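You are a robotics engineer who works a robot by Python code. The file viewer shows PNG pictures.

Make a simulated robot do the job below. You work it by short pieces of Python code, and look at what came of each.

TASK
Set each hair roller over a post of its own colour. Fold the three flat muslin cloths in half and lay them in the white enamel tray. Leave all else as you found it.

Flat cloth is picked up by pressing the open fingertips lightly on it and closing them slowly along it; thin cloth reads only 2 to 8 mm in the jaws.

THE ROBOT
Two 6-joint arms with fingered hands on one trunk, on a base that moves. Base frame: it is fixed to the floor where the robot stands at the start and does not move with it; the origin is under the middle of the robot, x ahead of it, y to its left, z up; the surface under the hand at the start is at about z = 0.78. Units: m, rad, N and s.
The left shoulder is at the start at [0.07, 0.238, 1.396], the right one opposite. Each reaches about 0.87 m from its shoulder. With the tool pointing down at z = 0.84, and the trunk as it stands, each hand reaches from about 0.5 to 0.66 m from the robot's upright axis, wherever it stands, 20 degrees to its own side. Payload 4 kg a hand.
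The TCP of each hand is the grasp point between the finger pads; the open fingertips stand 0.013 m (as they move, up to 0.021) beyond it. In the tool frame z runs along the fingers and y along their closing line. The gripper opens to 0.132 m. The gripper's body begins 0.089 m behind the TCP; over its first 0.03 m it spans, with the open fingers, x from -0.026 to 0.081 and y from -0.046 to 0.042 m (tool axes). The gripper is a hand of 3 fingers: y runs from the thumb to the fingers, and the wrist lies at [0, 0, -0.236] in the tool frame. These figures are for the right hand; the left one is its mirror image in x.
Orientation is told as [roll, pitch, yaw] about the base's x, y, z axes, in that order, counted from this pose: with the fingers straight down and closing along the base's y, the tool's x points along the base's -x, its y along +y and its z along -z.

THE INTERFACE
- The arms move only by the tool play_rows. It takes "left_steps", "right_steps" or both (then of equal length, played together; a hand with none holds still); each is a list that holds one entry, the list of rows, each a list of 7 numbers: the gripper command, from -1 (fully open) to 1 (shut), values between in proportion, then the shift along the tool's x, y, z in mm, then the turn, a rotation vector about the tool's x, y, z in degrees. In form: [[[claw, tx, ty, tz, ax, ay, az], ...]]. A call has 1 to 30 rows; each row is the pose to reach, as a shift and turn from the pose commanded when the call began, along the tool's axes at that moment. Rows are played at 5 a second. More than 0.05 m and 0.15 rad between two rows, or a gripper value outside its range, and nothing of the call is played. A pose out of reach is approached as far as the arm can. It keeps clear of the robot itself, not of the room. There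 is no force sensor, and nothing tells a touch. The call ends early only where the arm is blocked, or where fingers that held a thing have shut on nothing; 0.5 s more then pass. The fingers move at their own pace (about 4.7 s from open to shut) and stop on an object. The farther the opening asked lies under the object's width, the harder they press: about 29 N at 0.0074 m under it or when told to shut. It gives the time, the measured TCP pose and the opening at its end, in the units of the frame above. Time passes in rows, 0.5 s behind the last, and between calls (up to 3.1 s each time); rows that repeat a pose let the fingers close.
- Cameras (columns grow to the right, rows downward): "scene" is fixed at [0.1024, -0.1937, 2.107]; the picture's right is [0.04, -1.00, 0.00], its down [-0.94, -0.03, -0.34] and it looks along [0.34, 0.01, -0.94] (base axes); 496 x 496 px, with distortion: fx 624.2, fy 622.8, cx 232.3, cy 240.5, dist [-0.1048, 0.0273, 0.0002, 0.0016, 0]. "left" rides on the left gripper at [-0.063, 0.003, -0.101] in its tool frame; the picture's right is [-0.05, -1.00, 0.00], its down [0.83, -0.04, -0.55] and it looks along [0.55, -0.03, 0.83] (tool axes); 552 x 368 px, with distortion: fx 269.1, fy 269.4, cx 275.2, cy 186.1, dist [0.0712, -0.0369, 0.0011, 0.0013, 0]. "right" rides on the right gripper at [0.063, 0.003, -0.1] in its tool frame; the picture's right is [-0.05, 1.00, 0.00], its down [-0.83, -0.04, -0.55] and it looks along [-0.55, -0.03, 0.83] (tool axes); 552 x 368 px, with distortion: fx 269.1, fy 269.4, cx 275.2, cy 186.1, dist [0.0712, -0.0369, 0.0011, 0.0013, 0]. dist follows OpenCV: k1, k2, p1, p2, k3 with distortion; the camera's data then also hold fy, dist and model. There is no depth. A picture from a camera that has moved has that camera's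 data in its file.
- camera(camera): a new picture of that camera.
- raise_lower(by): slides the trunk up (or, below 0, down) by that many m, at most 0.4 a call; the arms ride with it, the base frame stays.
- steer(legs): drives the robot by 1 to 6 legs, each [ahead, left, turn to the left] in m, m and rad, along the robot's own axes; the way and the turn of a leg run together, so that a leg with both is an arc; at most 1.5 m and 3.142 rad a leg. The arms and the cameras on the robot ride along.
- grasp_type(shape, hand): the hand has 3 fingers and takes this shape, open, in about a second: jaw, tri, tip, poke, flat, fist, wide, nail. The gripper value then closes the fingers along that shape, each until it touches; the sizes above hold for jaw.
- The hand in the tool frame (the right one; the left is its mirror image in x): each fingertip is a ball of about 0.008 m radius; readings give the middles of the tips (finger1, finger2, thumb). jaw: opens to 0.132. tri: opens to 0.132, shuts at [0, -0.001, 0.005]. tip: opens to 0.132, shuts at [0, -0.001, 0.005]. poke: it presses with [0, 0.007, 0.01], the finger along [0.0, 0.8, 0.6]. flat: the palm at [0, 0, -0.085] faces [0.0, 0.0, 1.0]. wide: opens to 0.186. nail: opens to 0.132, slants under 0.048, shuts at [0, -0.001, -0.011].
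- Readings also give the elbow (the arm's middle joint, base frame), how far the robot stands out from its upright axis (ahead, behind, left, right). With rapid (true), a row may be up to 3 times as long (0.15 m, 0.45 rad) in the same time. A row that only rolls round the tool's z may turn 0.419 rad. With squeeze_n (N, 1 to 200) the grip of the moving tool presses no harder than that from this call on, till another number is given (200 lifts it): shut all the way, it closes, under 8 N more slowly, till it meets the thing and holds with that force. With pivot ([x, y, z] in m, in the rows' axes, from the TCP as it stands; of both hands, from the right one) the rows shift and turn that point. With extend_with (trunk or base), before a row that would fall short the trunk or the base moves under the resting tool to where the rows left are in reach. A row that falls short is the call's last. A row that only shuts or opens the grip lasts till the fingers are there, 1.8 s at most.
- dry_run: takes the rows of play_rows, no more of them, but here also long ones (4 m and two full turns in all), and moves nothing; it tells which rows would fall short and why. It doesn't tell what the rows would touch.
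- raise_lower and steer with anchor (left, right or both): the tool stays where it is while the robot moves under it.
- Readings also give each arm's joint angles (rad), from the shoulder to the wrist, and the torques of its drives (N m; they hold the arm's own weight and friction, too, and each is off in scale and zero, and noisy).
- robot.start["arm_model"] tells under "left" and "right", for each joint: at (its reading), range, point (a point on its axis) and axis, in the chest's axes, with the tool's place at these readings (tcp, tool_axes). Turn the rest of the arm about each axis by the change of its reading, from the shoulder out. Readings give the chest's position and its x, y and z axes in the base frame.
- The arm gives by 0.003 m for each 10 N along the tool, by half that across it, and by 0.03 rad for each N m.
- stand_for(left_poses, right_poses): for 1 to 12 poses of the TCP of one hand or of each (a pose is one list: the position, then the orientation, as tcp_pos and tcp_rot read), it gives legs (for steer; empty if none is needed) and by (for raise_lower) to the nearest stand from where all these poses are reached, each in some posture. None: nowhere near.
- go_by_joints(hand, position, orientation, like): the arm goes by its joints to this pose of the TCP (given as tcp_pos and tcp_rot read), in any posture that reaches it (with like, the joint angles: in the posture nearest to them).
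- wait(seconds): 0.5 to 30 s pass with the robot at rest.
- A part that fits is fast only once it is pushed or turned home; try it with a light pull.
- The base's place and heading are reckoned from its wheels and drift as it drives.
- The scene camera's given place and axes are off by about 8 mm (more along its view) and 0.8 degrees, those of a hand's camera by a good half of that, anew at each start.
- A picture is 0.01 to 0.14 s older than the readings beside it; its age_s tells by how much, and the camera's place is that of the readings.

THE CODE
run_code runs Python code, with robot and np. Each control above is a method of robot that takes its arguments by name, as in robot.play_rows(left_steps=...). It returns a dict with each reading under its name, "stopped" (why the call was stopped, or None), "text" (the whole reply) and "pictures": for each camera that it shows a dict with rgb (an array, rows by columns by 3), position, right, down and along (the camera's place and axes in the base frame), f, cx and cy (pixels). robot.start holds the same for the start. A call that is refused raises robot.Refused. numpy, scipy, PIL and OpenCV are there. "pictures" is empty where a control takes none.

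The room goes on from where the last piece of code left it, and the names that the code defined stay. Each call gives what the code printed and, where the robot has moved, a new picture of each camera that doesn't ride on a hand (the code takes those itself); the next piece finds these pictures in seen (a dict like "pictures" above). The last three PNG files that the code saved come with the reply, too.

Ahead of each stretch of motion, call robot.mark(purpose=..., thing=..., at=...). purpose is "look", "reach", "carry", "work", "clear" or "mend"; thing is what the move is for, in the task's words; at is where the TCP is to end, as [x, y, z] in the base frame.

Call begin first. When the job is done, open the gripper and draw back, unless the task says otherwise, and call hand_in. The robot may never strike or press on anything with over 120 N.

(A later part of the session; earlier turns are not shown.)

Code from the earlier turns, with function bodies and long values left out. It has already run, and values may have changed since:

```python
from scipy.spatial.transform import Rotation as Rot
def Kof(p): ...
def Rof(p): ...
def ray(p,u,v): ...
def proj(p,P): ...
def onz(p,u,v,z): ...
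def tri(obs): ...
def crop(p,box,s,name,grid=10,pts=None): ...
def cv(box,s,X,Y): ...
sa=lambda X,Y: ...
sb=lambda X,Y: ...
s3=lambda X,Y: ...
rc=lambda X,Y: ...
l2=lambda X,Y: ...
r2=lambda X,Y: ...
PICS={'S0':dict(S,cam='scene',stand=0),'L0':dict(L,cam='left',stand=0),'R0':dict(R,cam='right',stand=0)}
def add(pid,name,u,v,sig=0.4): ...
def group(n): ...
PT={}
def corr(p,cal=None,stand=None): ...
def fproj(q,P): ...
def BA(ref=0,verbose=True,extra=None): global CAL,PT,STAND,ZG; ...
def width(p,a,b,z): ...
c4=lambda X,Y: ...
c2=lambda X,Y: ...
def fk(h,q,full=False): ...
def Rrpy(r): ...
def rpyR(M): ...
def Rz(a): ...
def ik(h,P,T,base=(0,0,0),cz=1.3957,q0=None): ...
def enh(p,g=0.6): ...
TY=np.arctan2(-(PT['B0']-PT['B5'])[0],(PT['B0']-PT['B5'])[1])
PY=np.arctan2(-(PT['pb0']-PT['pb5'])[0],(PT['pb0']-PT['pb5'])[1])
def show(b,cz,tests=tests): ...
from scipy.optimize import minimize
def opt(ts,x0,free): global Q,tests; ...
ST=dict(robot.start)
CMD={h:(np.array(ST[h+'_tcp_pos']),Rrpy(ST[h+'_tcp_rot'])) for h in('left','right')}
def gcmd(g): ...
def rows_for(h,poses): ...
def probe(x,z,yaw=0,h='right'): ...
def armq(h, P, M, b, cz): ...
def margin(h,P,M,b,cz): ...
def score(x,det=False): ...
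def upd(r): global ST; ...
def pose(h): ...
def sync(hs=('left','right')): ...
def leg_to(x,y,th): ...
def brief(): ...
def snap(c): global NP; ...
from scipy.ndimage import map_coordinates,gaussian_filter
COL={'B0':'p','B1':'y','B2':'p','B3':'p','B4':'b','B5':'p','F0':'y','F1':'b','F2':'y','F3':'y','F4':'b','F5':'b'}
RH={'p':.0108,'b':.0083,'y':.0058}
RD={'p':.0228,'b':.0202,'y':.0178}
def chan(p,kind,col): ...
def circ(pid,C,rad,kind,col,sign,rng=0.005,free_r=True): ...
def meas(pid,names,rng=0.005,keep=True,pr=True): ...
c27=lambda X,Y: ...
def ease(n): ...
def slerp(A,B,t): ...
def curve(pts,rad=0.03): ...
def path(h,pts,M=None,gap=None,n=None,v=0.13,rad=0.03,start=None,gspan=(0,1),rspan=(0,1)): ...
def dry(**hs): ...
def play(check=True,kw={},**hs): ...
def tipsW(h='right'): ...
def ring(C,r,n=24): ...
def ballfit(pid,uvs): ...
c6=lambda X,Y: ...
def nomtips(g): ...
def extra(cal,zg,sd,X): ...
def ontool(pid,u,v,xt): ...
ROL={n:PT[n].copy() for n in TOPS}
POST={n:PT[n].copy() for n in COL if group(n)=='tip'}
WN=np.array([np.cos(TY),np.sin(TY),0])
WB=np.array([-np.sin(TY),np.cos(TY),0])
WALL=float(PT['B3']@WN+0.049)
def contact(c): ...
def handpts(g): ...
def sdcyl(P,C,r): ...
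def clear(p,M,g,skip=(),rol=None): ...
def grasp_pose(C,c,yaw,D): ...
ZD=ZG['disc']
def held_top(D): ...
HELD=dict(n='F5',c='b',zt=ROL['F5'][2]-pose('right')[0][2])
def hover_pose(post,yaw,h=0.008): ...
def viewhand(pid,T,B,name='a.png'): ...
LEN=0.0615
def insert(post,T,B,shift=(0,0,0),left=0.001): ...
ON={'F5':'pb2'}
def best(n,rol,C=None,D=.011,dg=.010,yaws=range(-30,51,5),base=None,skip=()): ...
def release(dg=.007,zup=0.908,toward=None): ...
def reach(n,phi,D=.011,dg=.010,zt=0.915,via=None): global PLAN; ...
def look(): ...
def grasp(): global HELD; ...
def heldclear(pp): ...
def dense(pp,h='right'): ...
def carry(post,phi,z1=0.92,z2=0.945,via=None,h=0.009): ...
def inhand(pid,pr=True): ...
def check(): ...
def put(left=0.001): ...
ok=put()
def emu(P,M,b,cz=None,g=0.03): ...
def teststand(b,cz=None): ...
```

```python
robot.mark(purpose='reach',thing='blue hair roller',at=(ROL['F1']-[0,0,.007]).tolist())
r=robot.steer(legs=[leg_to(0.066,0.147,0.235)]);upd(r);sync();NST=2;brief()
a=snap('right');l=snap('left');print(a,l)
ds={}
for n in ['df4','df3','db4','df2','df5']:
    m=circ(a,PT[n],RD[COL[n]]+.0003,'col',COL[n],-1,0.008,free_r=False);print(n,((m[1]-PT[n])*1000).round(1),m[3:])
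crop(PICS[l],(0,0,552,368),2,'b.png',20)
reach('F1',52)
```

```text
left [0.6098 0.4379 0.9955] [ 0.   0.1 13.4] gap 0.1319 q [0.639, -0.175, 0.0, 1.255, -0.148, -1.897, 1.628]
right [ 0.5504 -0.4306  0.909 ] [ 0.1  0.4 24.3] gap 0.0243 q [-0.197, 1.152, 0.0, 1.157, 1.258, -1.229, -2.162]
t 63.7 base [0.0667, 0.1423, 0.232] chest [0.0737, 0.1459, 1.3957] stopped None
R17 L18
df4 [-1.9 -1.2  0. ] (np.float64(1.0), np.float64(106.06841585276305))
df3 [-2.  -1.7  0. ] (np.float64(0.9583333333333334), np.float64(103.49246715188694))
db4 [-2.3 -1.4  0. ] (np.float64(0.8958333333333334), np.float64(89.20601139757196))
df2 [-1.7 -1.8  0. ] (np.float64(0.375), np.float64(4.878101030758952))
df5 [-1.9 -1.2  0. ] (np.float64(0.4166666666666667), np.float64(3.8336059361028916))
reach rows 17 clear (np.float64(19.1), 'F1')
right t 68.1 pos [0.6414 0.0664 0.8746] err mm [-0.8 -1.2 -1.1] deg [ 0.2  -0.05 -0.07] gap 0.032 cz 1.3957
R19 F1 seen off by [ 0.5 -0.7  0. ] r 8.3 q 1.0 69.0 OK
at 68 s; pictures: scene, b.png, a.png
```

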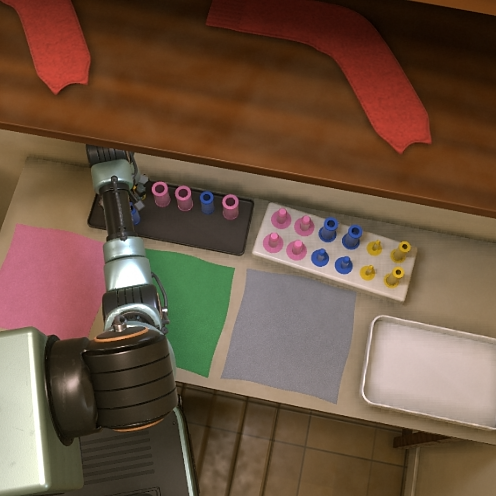

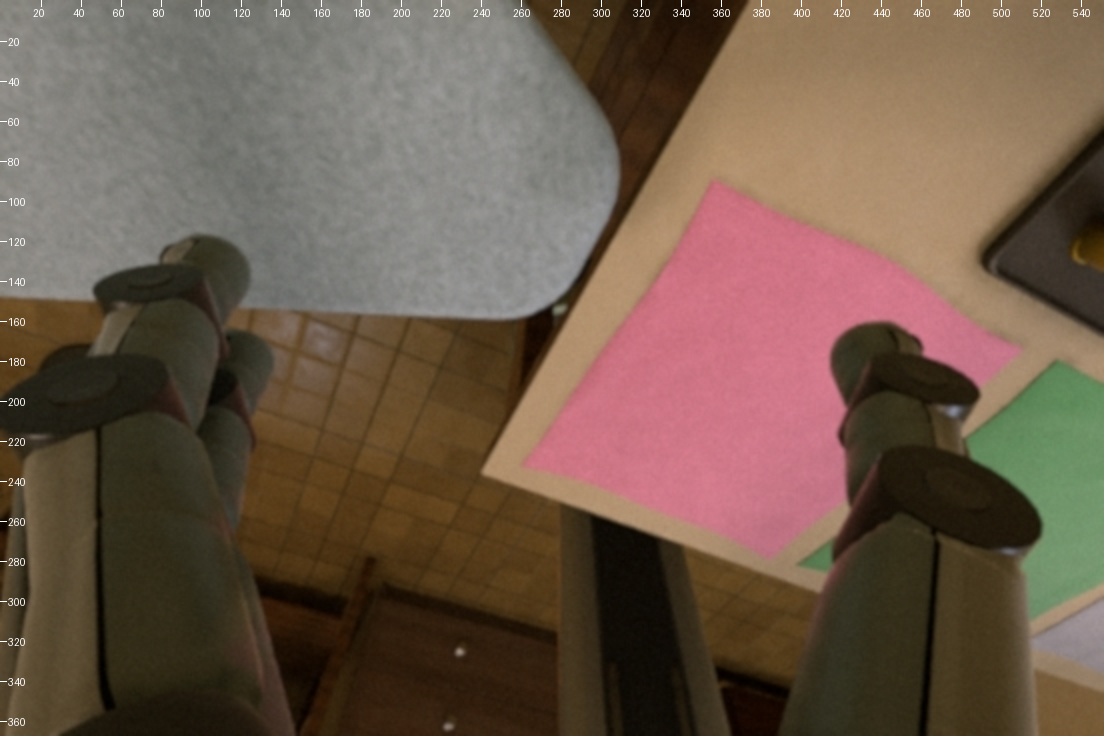

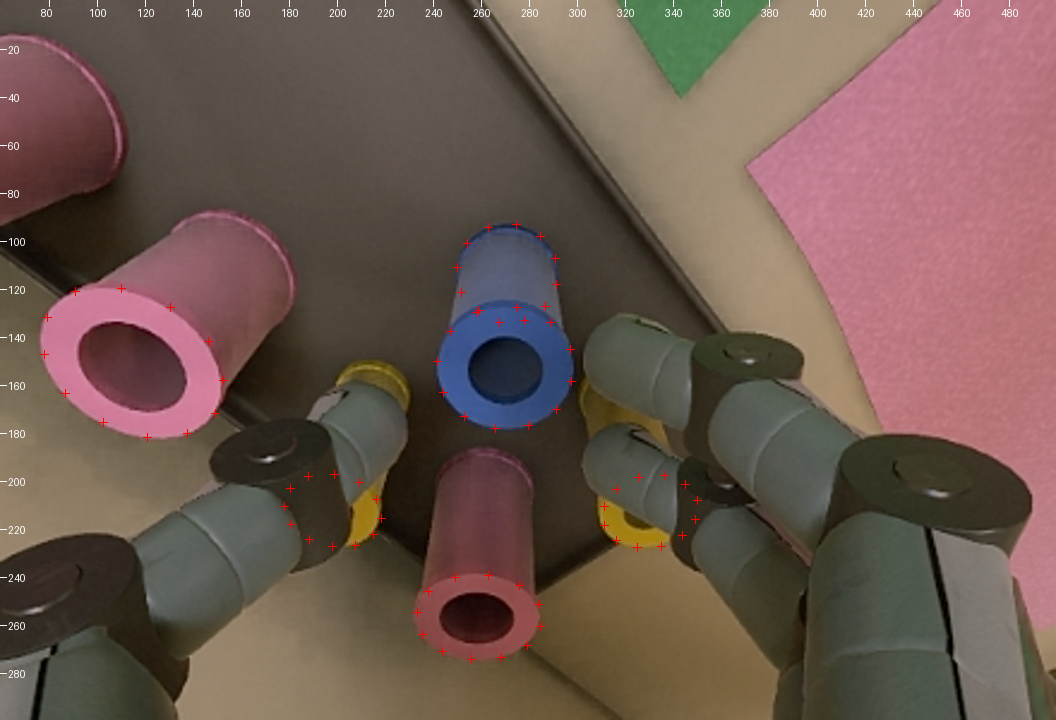

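```python
CMD['right']=(CMD['right'][0]+[-.0007,-.001,-.0012],CMD['right'][1])
for n in list(POST):
    s=np.array([-.0012-.0008*int(n[2])/5,-.0013,0]);POST[n]=POST[n]+s;PT['d'+n[1:]]=PT['d'+n[1:]]+s
for n,po in ON.items(): ROL[n]=np.r_[POST[po][:2],ZD+LEN]
print('board',tri([(corr(PICS['L2']),218,35),(corr(PICS['L18']),309,85)]),tri([(corr(PICS['L2']),170,105),(corr(PICS['L18']),256,159)]))
rol=dict(ROL)
SEQ=[('F1','pf2'),('F0','pb4'),('B0','pb0'),('B1','pf4'),('B2','pb1'),('B3','pf0'),('B4','pf3'),('B5','pf1')]
for n,po in SEQ:
    print(n,'pick ',' '.join(f'{y}:{c}{k}' for y,c,k in best(n,rol,D=.010,dg=.008,yaws=[0,15,20,25,30,35,52])))
    rol[n]=np.r_[POST[po][:2],ZD+LEN]
    print(po,'place',' '.join(f'{y}:{c}{k}' for y,c,k in best(n,rol,D=.009,dg=.005,base=PY,skip=[po],yaws=[0,20,30,40,50,55,60])))
grasp();print(carry('pf2',50,z1=0.915,z2=0.938))
```

```text
board (array([0.6135, 0.4115, 0.8483]), [array([ 2.9, -8.7]), array([-3.6,  7. ])]) (array([0.5488, 0.4387, 0.8748]), [array([-0.2,  0.3]), array([ 0.2, -0.3])])
F1 pick  0:3.5F0 15:-0.0F0 20:-0.4F0 25:-0.1F0 30:0.8F0 35:2.3F0 52:10.3F0
pf2 place 0:13.9pf3 20:11.5pf1 30:11.3pf1 40:12.5pf1 50:14.6pf1 55:15.9pf1 60:14.2F5
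F0 pick  0:24.7B0 15:30.5B0 20:30.1B0 25:28.1B0 30:25.7B0 35:23.3B0 52:15.0B0
pb4 place 0:4.9F4 20:1.3F4 30:1.5F4 40:3.5F4 50:6.8F4 55:8.9F4 60:11.0F4
B0 pick  0:-0.9B1 15:1.7B1 20:3.7B1 25:6.1B1 30:5.0wall 35:2.7wall 52:-2.2wall
pb0 place 0:9.2pb1 20:12.0pb1 30:10.9wall 40:5.7wall 50:1.9wall 55:0.6wall 60:-0.3wall
B1 pick  0:-0.7B2 15:1.0B2 20:2.4B2 25:4.1B2 30:3.8wall 35:1.5wall 52:-3.5wall
pf4 place 0:6.3F2 20:9.3F2 30:12.8F2 40:17.0pf3 50:18.6pf3 55:19.6pf3 60:18.8F0
B2 pick  0:-6.2B3 15:-3.8B3 20:-1.9B3 25:0.4B3 30:3.0B3 35:1.3wall 52:-3.6wall
pb1 place 0:-2.8B0 20:-6.9B0 30:-5.8B0 40:-2.3B0 50:2.6B0 55:5.4B0 60:5.7wall
B3 pick  0:-3.7B4 15:-1.0B4 20:0.9B4 25:3.2B4 30:2.7wall 35:0.4wall 52:-4.5wall
pf0 place 0:9.4pf1 20:12.2pf1 30:15.5pf1 40:19.6pf1 50:15.0B0 55:12.3B0 60:9.7B0
B4 pick  0:-3.8B5 15:-1.6B5 20:0.1B5 25:2.0B5 30:1.8wall 35:-0.5wall 52:-5.4wall
pf3 place 0:2.2F1 20:-1.8F1 30:-1.1F1 40:1.7F1 50:6.1F1 55:8.5F1 60:10.9F1
B5 pick  0:21.6wall 15:10.2wall 20:6.9wall 25:3.9wall 30:1.3wall 35:-1.0wall 52:-5.9wall
pf1 place 0:-2.6B3 20:-6.7B3 30:-5.6B3 40:-2.1B3 50:2.9B3 55:5.7B3 60:8.2B3
grasp clear (np.float64(10.1), 'F0')
right t 70.5 pos [0.6426 0.0668 0.8397] err mm [-0.1 -0.1  0.5] deg [ 0.2  -0.05 -0.07] gap 0.0209 cz 1.3957
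carry rows 17 held clear (np.float64(9.0), 'pf2')
right t 75.0 pos [ 0.5565 -0.3592  0.9253] err mm [ 0.5 -0.2  0.4] deg [0.1  0.06 0.27] gap 0.0209 cz 1.3958
disc offsets mm [[0.2, 0.7], [0.2, 0.6], [-0.1, 0.9]]
R20 in hand: top [-0.1  1.6 -6. ] r 8.36 q 1.0 bottom [-0.4  1.6 55.5] score 8.9
top-post [ 0.5 -1.  70.9] bottom-post [ 0.8 -0.6  9.4]
True
at 75 s; pictures: scene, b.png
```

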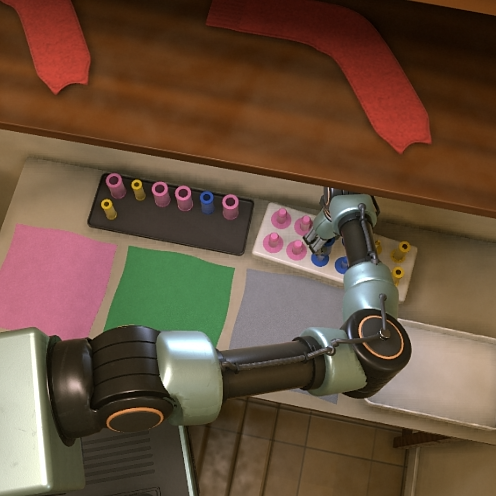

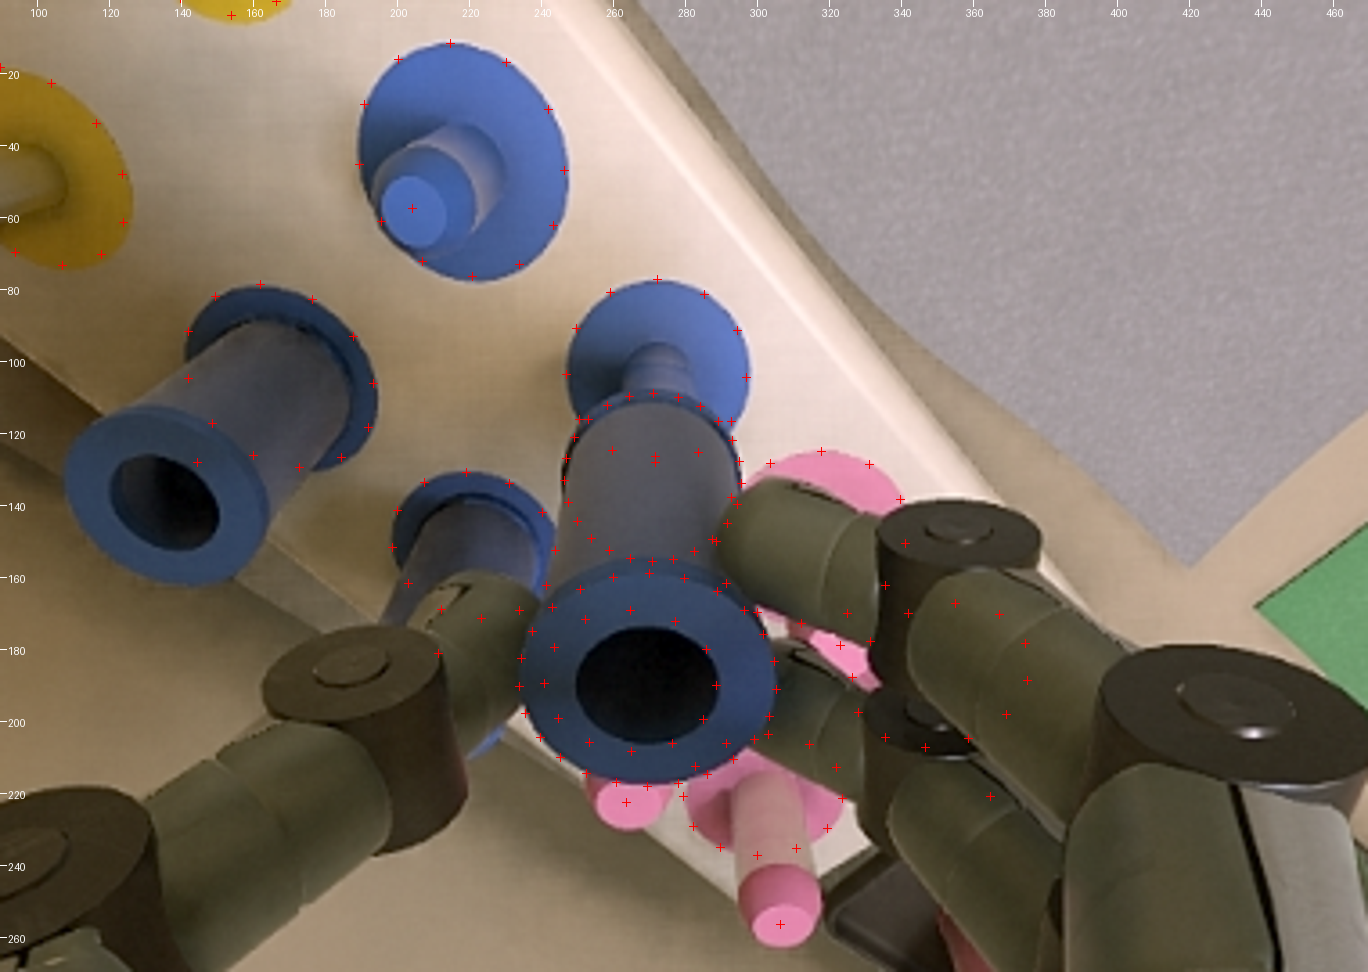

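```python
assert put()
release(.007)
assert reach('F0',32,zt=0.912)
grasp()
print(carry('pb4',52,via=lambda p0,ph:[[p0[0]-0.012,p0[1]-0.012,0.905],[0.61,-0.10,0.945],[*ph[:2],0.946]]))
```

```text
put: tilt deg [-0.3  0.2  0. ] corr [-0.7  0.7  0. ] dz -54.4
finger clear at release (np.float64(13.8), 'pf1')
right t 76.8 pos [ 0.5559 -0.3578  0.8713] err mm [0.5 0.3 0.7] deg [-0.1  -0.06 -0.24] gap 0.0209 cz 1.3958
R21 slip [-0.1 -0.1  0. ] r 8.37 top-post [0.1 0.4]
right t 78.8 pos [ 0.555  -0.3581  0.9088] err mm [-0.4  0.   0.8] deg [-0.14 -0.09 -0.24] gap 0.0292 cz 1.3958
reach rows 16 clear (np.float64(19.0), 'F0')
right t 83.0 pos [0.6496 0.1205 0.8755] err mm [-0.4  0.1 -0.1] deg [ 0.02  0.26 -0.07] gap 0.0268 cz 1.3958
R22 F0 seen off by [ 0.5 -0.5  0. ] r 5.9 q 1.0 94.0 OK
grasp clear (np.float64(24.4), 'B0')
right t 85.3 pos [0.6505 0.1195 0.8391] err mm [-0.  -0.3 -0. ] deg [ 0.06  0.15 -0.07] gap 0.014 cz 1.3958
carry rows 23 held clear (np.float64(9.0), 'pb4')
right t 91.0 pos [ 0.5847 -0.4794  0.9256] err mm [0.1 0.1 1.1] deg [-0.16  0.03 -0.01] gap 0.0139 cz 1.3957
disc offsets mm [[0.0, 0.5], [0.2, 0.9], [0.1, 0.6]]
R23 in hand: top [ 0.6  2.  -6.5] r 5.91 q 1.0 bottom [-0.7  1.1 55. ] score 11.6
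top-post [-0.4 -0.9 71.6] bottom-post [ 1.1 -1.  10.1]
True
at 91 s; pictures: scene, a.png, b.png
```

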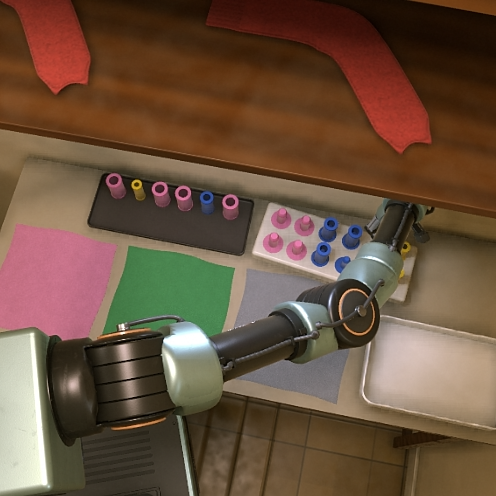

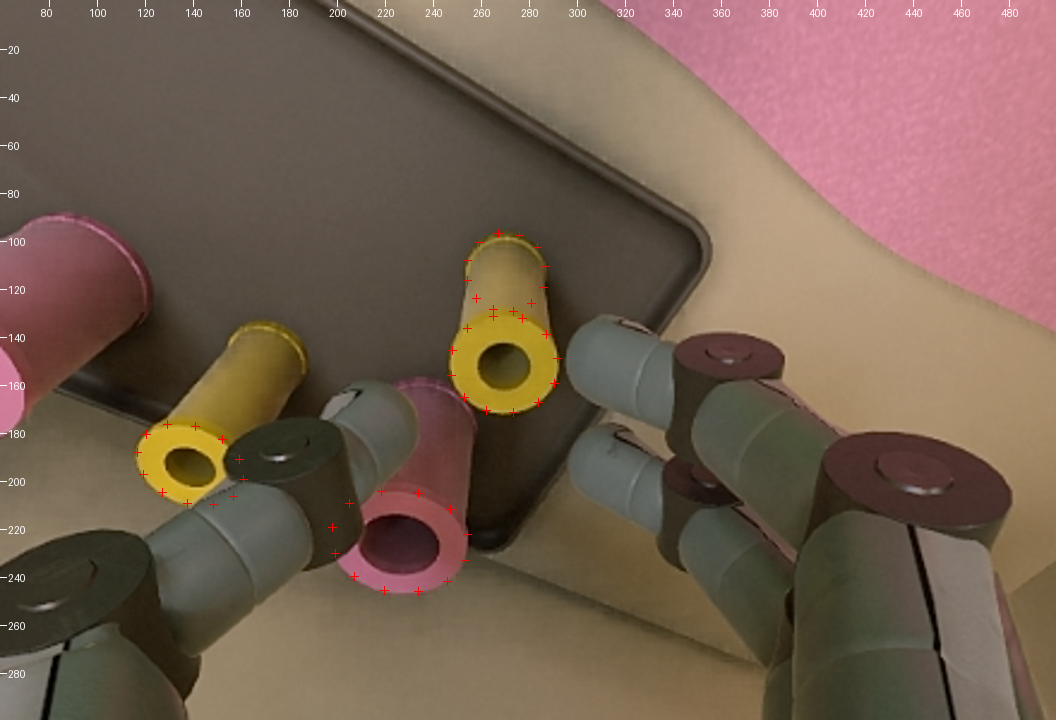

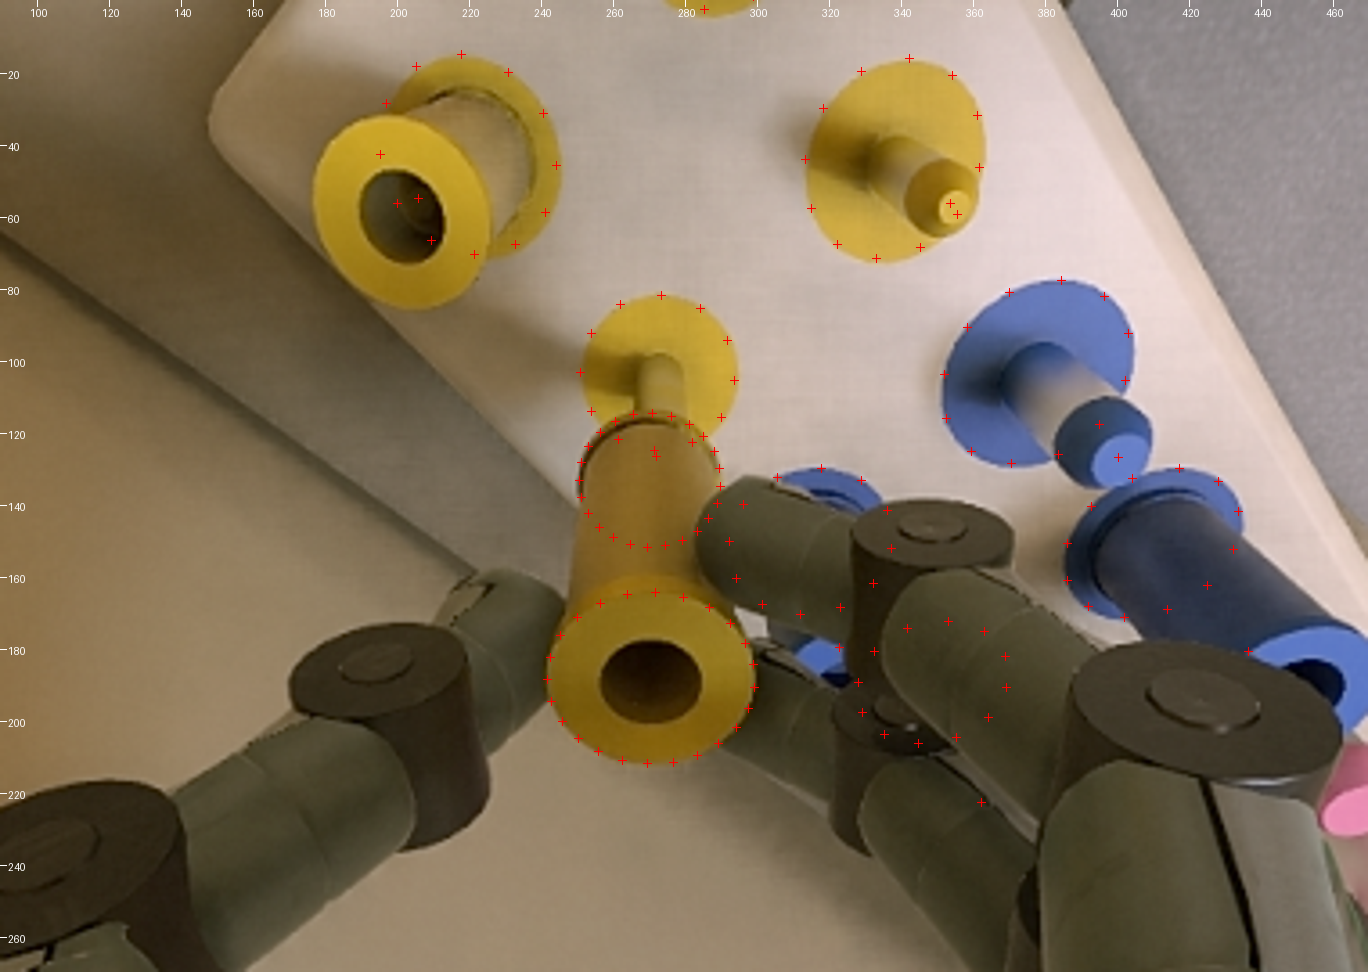

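```python
for pid,uv in [('R22',cv((60,0),2.4,540,565)),('R22',cv((60,0),2.4,760,662)),('R23',cv((90,0),3.6,0,237)),('R23',cv((90,0),3.6,400,520)),('R19',cv((60,0),2.4,600,702))]:
    print(pid,onz(corr(PICS[pid]),*uv,0.781)@WN-WALL)
LEAN=0
def grasp_pose(C,c,yaw,D):
    M=Rot.from_rotvec(-WB*np.radians(LEAN)).as_matrix()@Rrpy([0,0,yaw]);g,off=contact(c)
    return np.array(C)+[0,0,-D]-M[:,1]*off-M[:,2]*.0045,M,g
assert put()
release(.007)
LEAN=1.5
print(grasp_pose(ROL['B0'],'p',TY,.01)[1][:,2]@WN)
reach('B0',23,D=.010,dg=.009,via=[[0.615,-0.15,0.917],[0.675,0.075,0.905]])
```

```text
R22 -0.009754411766845772
R22 -0.006954471767032566
R23 0.007904837235002349
R23 0.006344735291398562
R19 -0.003800563934814316
put: tilt deg [ 0.1  1.1 -0. ] corr [-1.  1.  0.] dz -55.2
finger clear at release (np.float64(6.4), 'F4')
right t 92.9 pos [ 0.5856 -0.4787  0.8695] err mm [ 0.9 -0.1  0.2] deg [-0.13  0.06 -0.01] gap 0.0139 cz 1.3957
R24 slip [-0.  -0.3  0. ] r 5.85 top-post [ 0.8 -0.5]
right t 95.1 pos [ 0.5856 -0.4789  0.9081] err mm [ 0.9 -0.3  0.1] deg [-0.16  0.11 -0.13] gap 0.0221 cz 1.3957
0.02617694830787315
reach rows 20 clear (np.float64(11.5), 'wall')
right t 100.2 pos [0.709  0.1115 0.8766] err mm [ 0.6 -0.2  0.8] deg [-0.    0.06  0.22] gap 0.0385 cz 1.3957
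R25 B0 seen off by [ 0.8 -0.7  0. ] r 10.8 q 1.0 85.0 OK
at 100 s; pictures: scene, b.png, a.png
```

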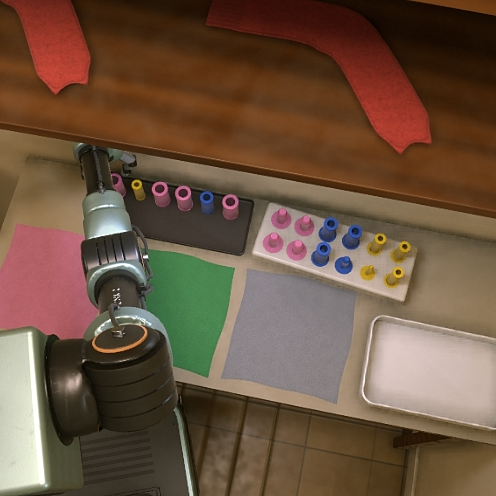

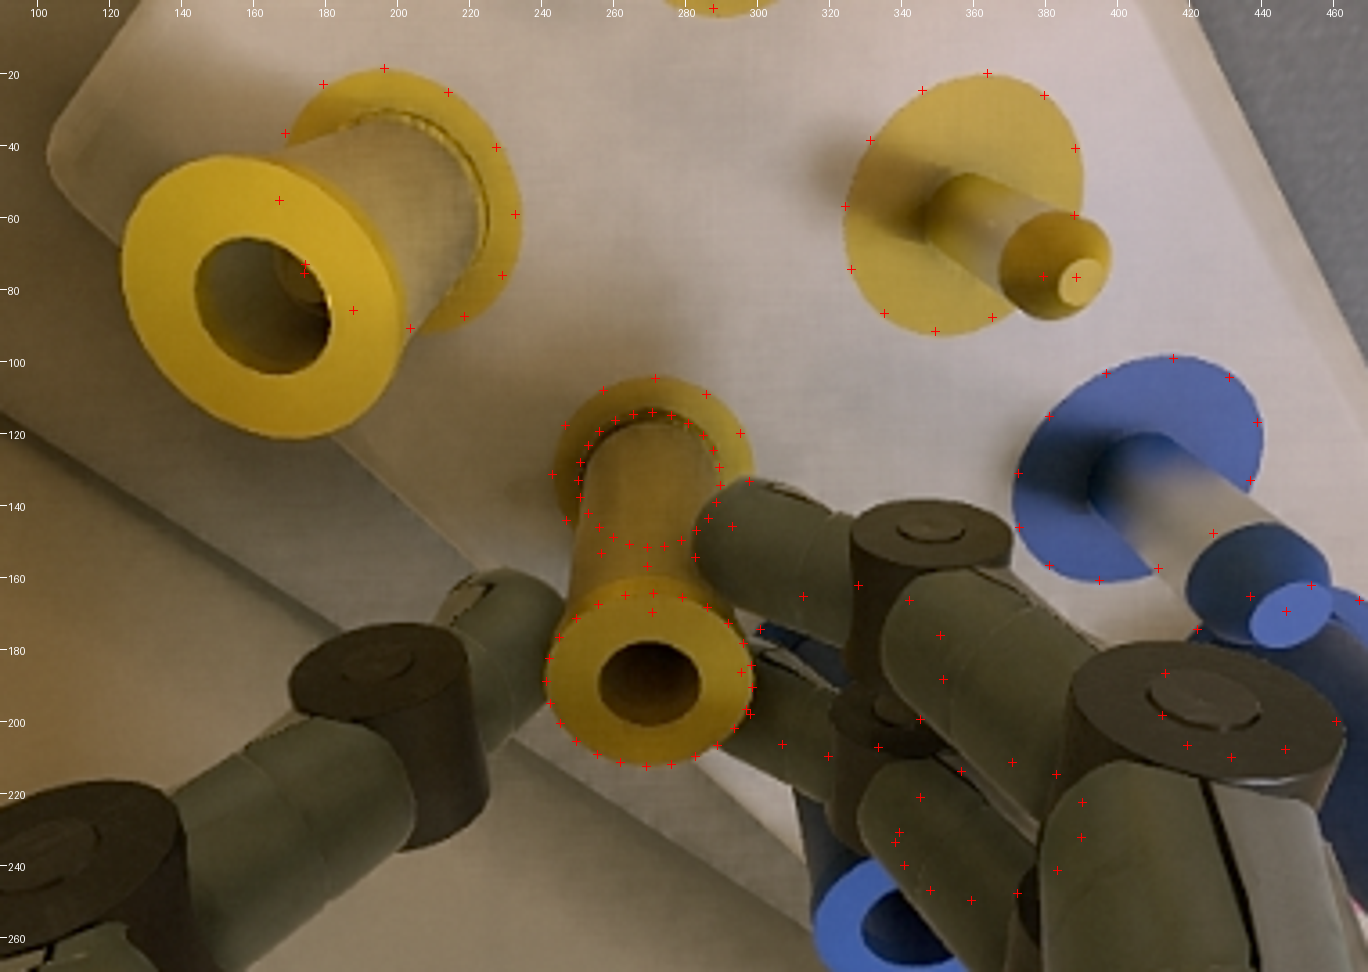

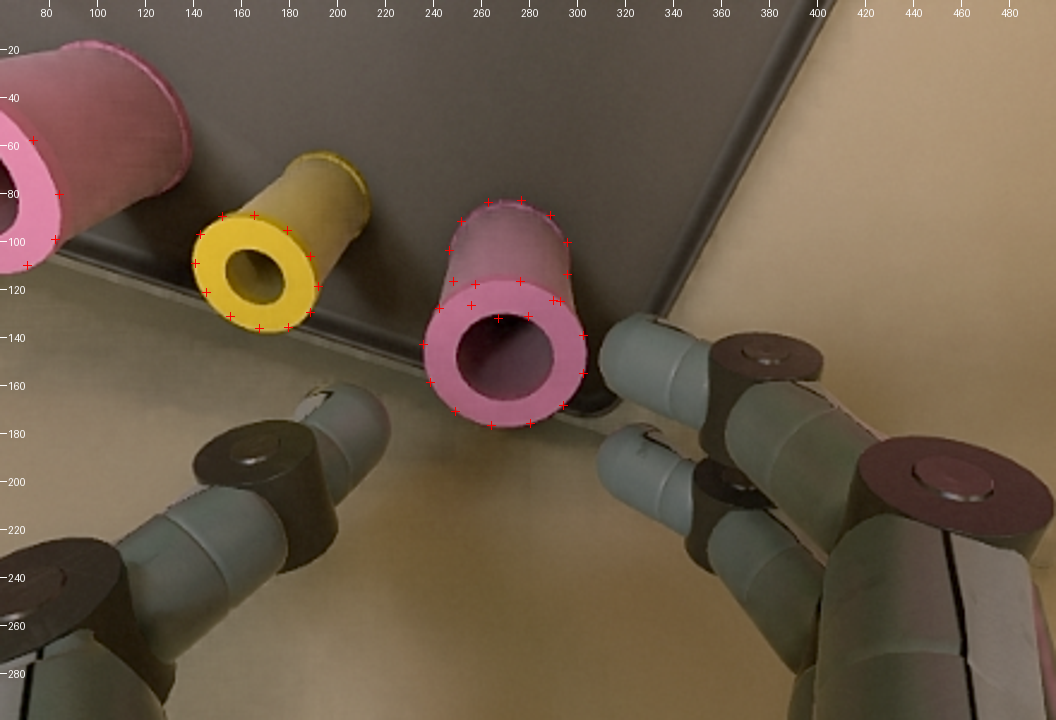

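```python
grasp()
print(carry('pb0',22,via=lambda p0,ph:[[p0[0]-0.008,p0[1],0.915],[0.655,-0.08,0.935],[*ph[:2],0.938]]))
```

```text
grasp clear (np.float64(4.8), 'B1')
right t 102.6 pos [0.7099 0.1105 0.8402] err mm [ 0.7 -0.6 -0.1] deg [-0.    0.06  0.22] gap 0.0275 cz 1.3957
carry rows 16 held clear (np.float64(9.0), 'pb0')
right t 106.8 pos [ 0.6429 -0.2718  0.9265] err mm [ 0.2 -0.1  0.8] deg [-0.29 -0.03 -0.03] gap 0.0275 cz 1.3957
disc offsets mm [[0.4, 0.5], [0.6, 0.4], [0.7, 0.4]]
R26 in hand: top [ 0.4  1.7 -5.6] r 10.81 q 1.0 bottom [ 6.1  1.3 55.9] score 5.0
top-post [-0.9 -0.3 71.3] bottom-post [-6.5 -1.6  9.8]
False
at 107 s; pictures: scene, b.png
```

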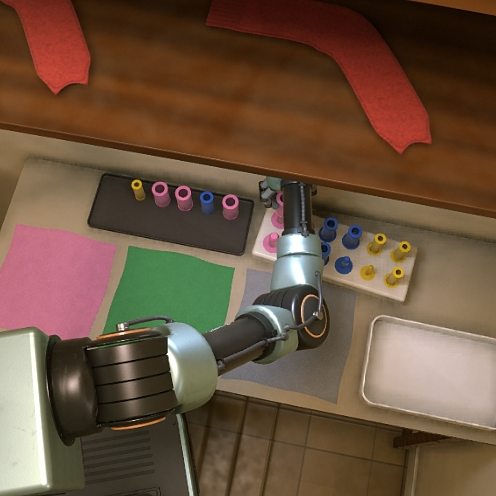

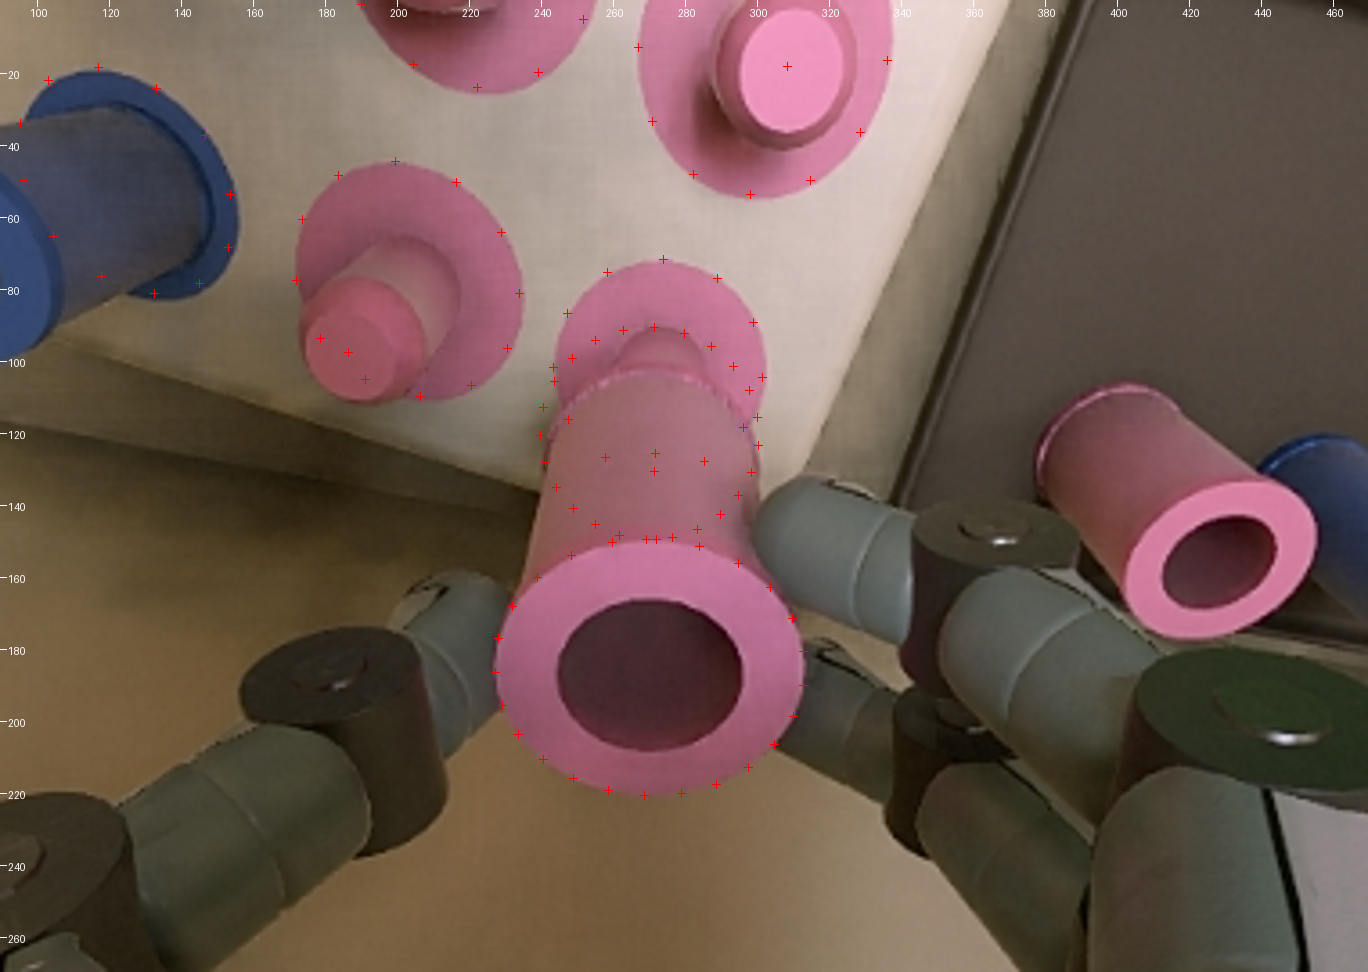

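```python
_old_inhand=inhand
def inhand(pid,pr=True):
    if HELD['c']!='p': return _old_inhand(pid,pr)
    q=corr(PICS[pid],stand={});p,M=PICS[pid]['tcp'];c='p';off=contact(c)[1]
    T=circ(pid,p+M[:,1]*off+[0,0,HELD['zt']],RH[c],'lum',c,1,0.003)
    J=gaussian_filter(q['rgb'].astype(float).sum(2),0.5)
    a0=np.arctan2(*(q['position']-p)[[1,0]]);an=a0+np.linspace(-1.3,1.3,41);U=np.c_[np.cos(an),np.sin(an),0*an]
    B0=T[1]-[0,0,LEN]
    def smp(C,r): A=fproj(q,C+U*r);return map_coordinates(J,[A[:,1],A[:,0]],order=1)
    def sc(x):
        C=B0+[x[0],x[1],0];d=smp(C,.0174)-0.5*(smp(C,.0186)+smp(C,.0162))
        return -np.mean(np.sign(d)*np.sqrt(np.abs(d)))
    gr=np.arange(-.004,.0041,.0004);x=min(([i,j] for i in gr for j in gr),key=sc)
    s=minimize(sc,x,method='Nelder-Mead',options=dict(initial_simplex=np.vstack([x,np.array(x)+np.eye(2)*.0003]),xatol=2e-5))
    B=B0+[*s.x,0]
    if pr: print(pid,'in hand: top',(M.T@(T[1]-p)*1000).round(1),'r',round(T[2]*1000,2),'q',T[3].round(2),'bottom',(M.T@(B-p)*1000).round(1),'score',round(-s.fun,1))
    HELD['q']=T[3];HELD['r']=T[2]
    return T[1],B
print(check())
crop(PICS['R27'],(220,60,330,170),9,'a.png',10,pts=proj(corr(PICS['R27']),ring(HELD['B'],.018)))
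```

```text
disc offsets mm [[0.4, 0.4], [0.5, 0.3], [0.7, 0.4]]
R27 in hand: top [ 0.4  1.7 -5.6] r 10.79 q 1.0 bottom [-0.2  0.5 55.9] score 2.9
top-post [-0.8 -0.2 71.3] bottom-post [-0.  -1.7  9.8]
True
at 107 s; pictures: b.png, a.png
```

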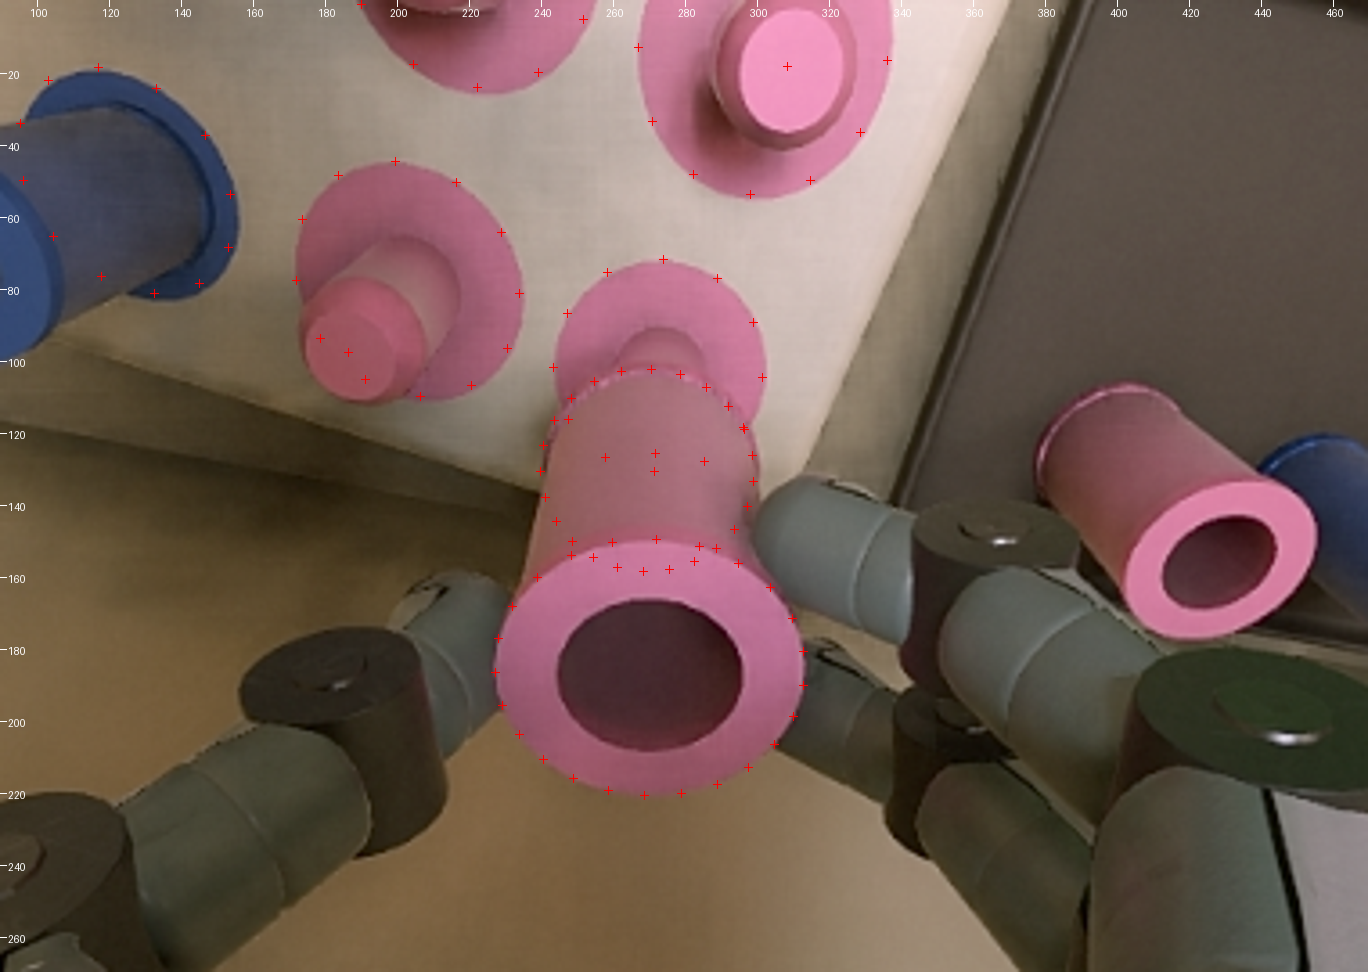

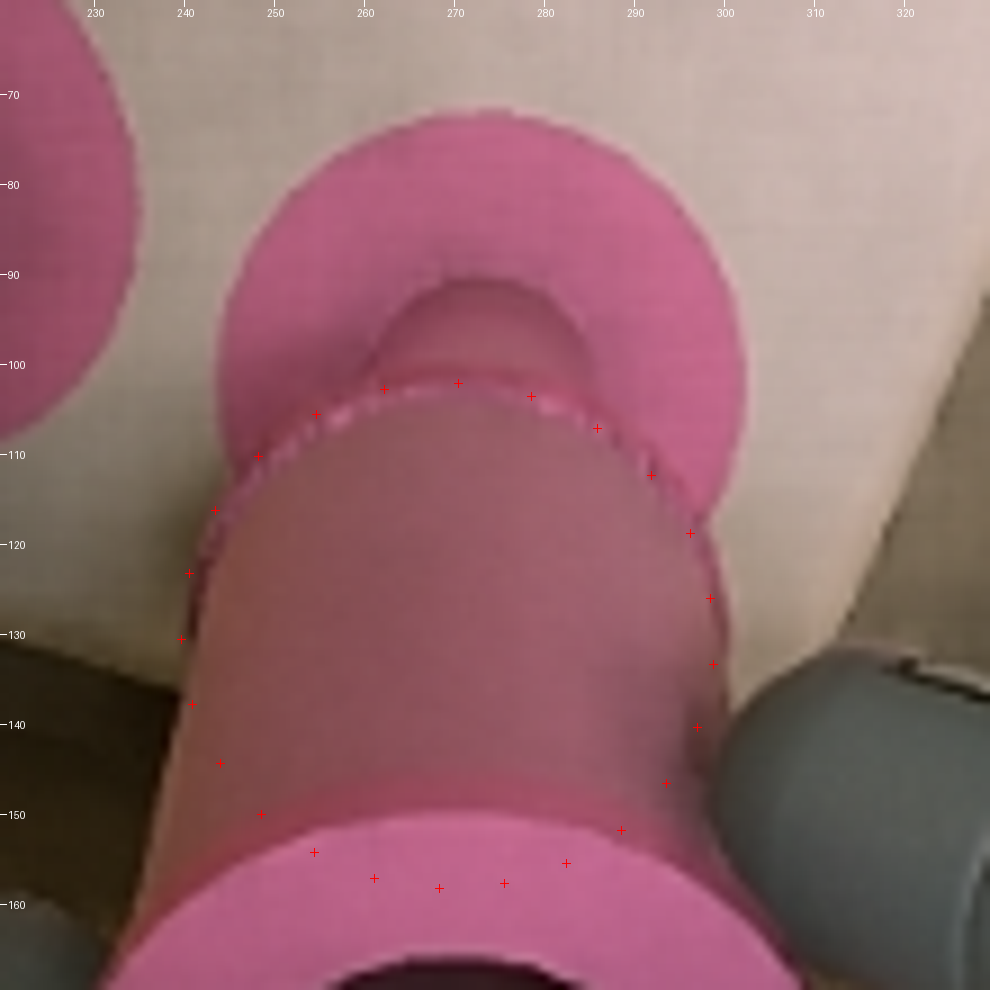

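```python
_ih2=inhand
def inhand(pid,pr=True):
    T,B=_ih2(pid,pr)
    if HELD['c']=='p': B=B+PICS[pid]['tcp'][1]@[.0006,.0004,0]
    return T,B
HELD['B']=HELD['B']+pose('right')[1]@[.0006,.0004,0]
assert put()
release(.007)
assert reach('B1',25,D=.010,dg=.009,zt=0.908)
grasp()
print(carry('pf4',40,via=lambda p0,ph:[[p0[0]-0.008,p0[1],0.915],[0.60,-0.17,0.944],[0.53,-0.39,0.94],[*ph[:2],0.936]]))
```

```text
put: tilt deg [ 0.8  0.1 -0. ] corr [0.7 1.3 0. ] dz -55.1
finger clear at release (np.float64(12.6), 'pb1')
right t 108.7 pos [ 0.6438 -0.2711  0.8709] err mm [0.3 0.1 0.3] deg [-0.15 -0.01 -0.03] gap 0.0281 cz 1.3957
R28 slip [-0.3  0.1  0. ] r 10.83 top-post [0.4 0.5]
right t 110.9 pos [ 0.6438 -0.2709  0.9083] err mm [0.3 0.3 0.3] deg [-0.15 -0.01 -0.03] gap 0.0355 cz 1.3957
reach rows 11 clear (np.float64(9.3), 'wall')
right t 114.3 pos [0.7012 0.0576 0.8764] err mm [ 0.5 -0.3  0.6] deg [ 0.09 -0.11  0.11] gap 0.0272 cz 1.3957
R29 B1 seen off by [ 0.6 -0.8  0. ] r 5.9 q 1.0 97.0 OK
grasp clear (np.float64(3.4), 'B2')
right t 116.8 pos [0.7017 0.0568 0.8408] err mm [ 0.5 -0.3  0.5] deg [ 0.09 -0.11  0.11] gap 0.0149 cz 1.3957
carry rows 21 held clear (np.float64(7.5), 'F1')
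DRY: right hand would fall short: row 17 (row 17: the arm can't take that pose from this posture; short by 0.031 m and 0.0 rad; another posture of the arm reaches the last pose; with extend_with the robot looks for a place from which the rows are in reach)
right fingertips at the last pose, as now bent (base frame): [[0.51, -0.454, 0.922], [0.532, -0.444, 0.922], [0.533, -0.478, 0.923]]
Traceback (most recent call last):
  File "code39", line 12, in <module>
    print(carry('pf4',40,via=lambda p0,ph:[[p0[0]-0.008,p0[1],0.915],[0.60,-0.17,0.944],[0.53,-0.39,0.94],[*ph[:2],0.936]]))
          ~~~~~^^^^^^^^^^^^^^^^^^^^^^^^^^^^^^^^^^^^^^^^^^^^^^^^^^^^^^^^^^^^^^^^^^^^^^^^^^^^^^^^^^^^^^^^^^^^^^^^^^^^^^^^^^^^
  File "code27", line 33, in carry
    play(right=pp)
    ~~~~^^^^^^^^^^
  File "code17", line 32, in play
    if check and not dry(**hs): raise RuntimeError('dry run failed')
                                ^^^^^^^^^^^^^^^^^^^^^^^^^^^^^^^^^^^^
RuntimeError: dry run failed
at 117 s; pictures: scene, b.png, a.png
```

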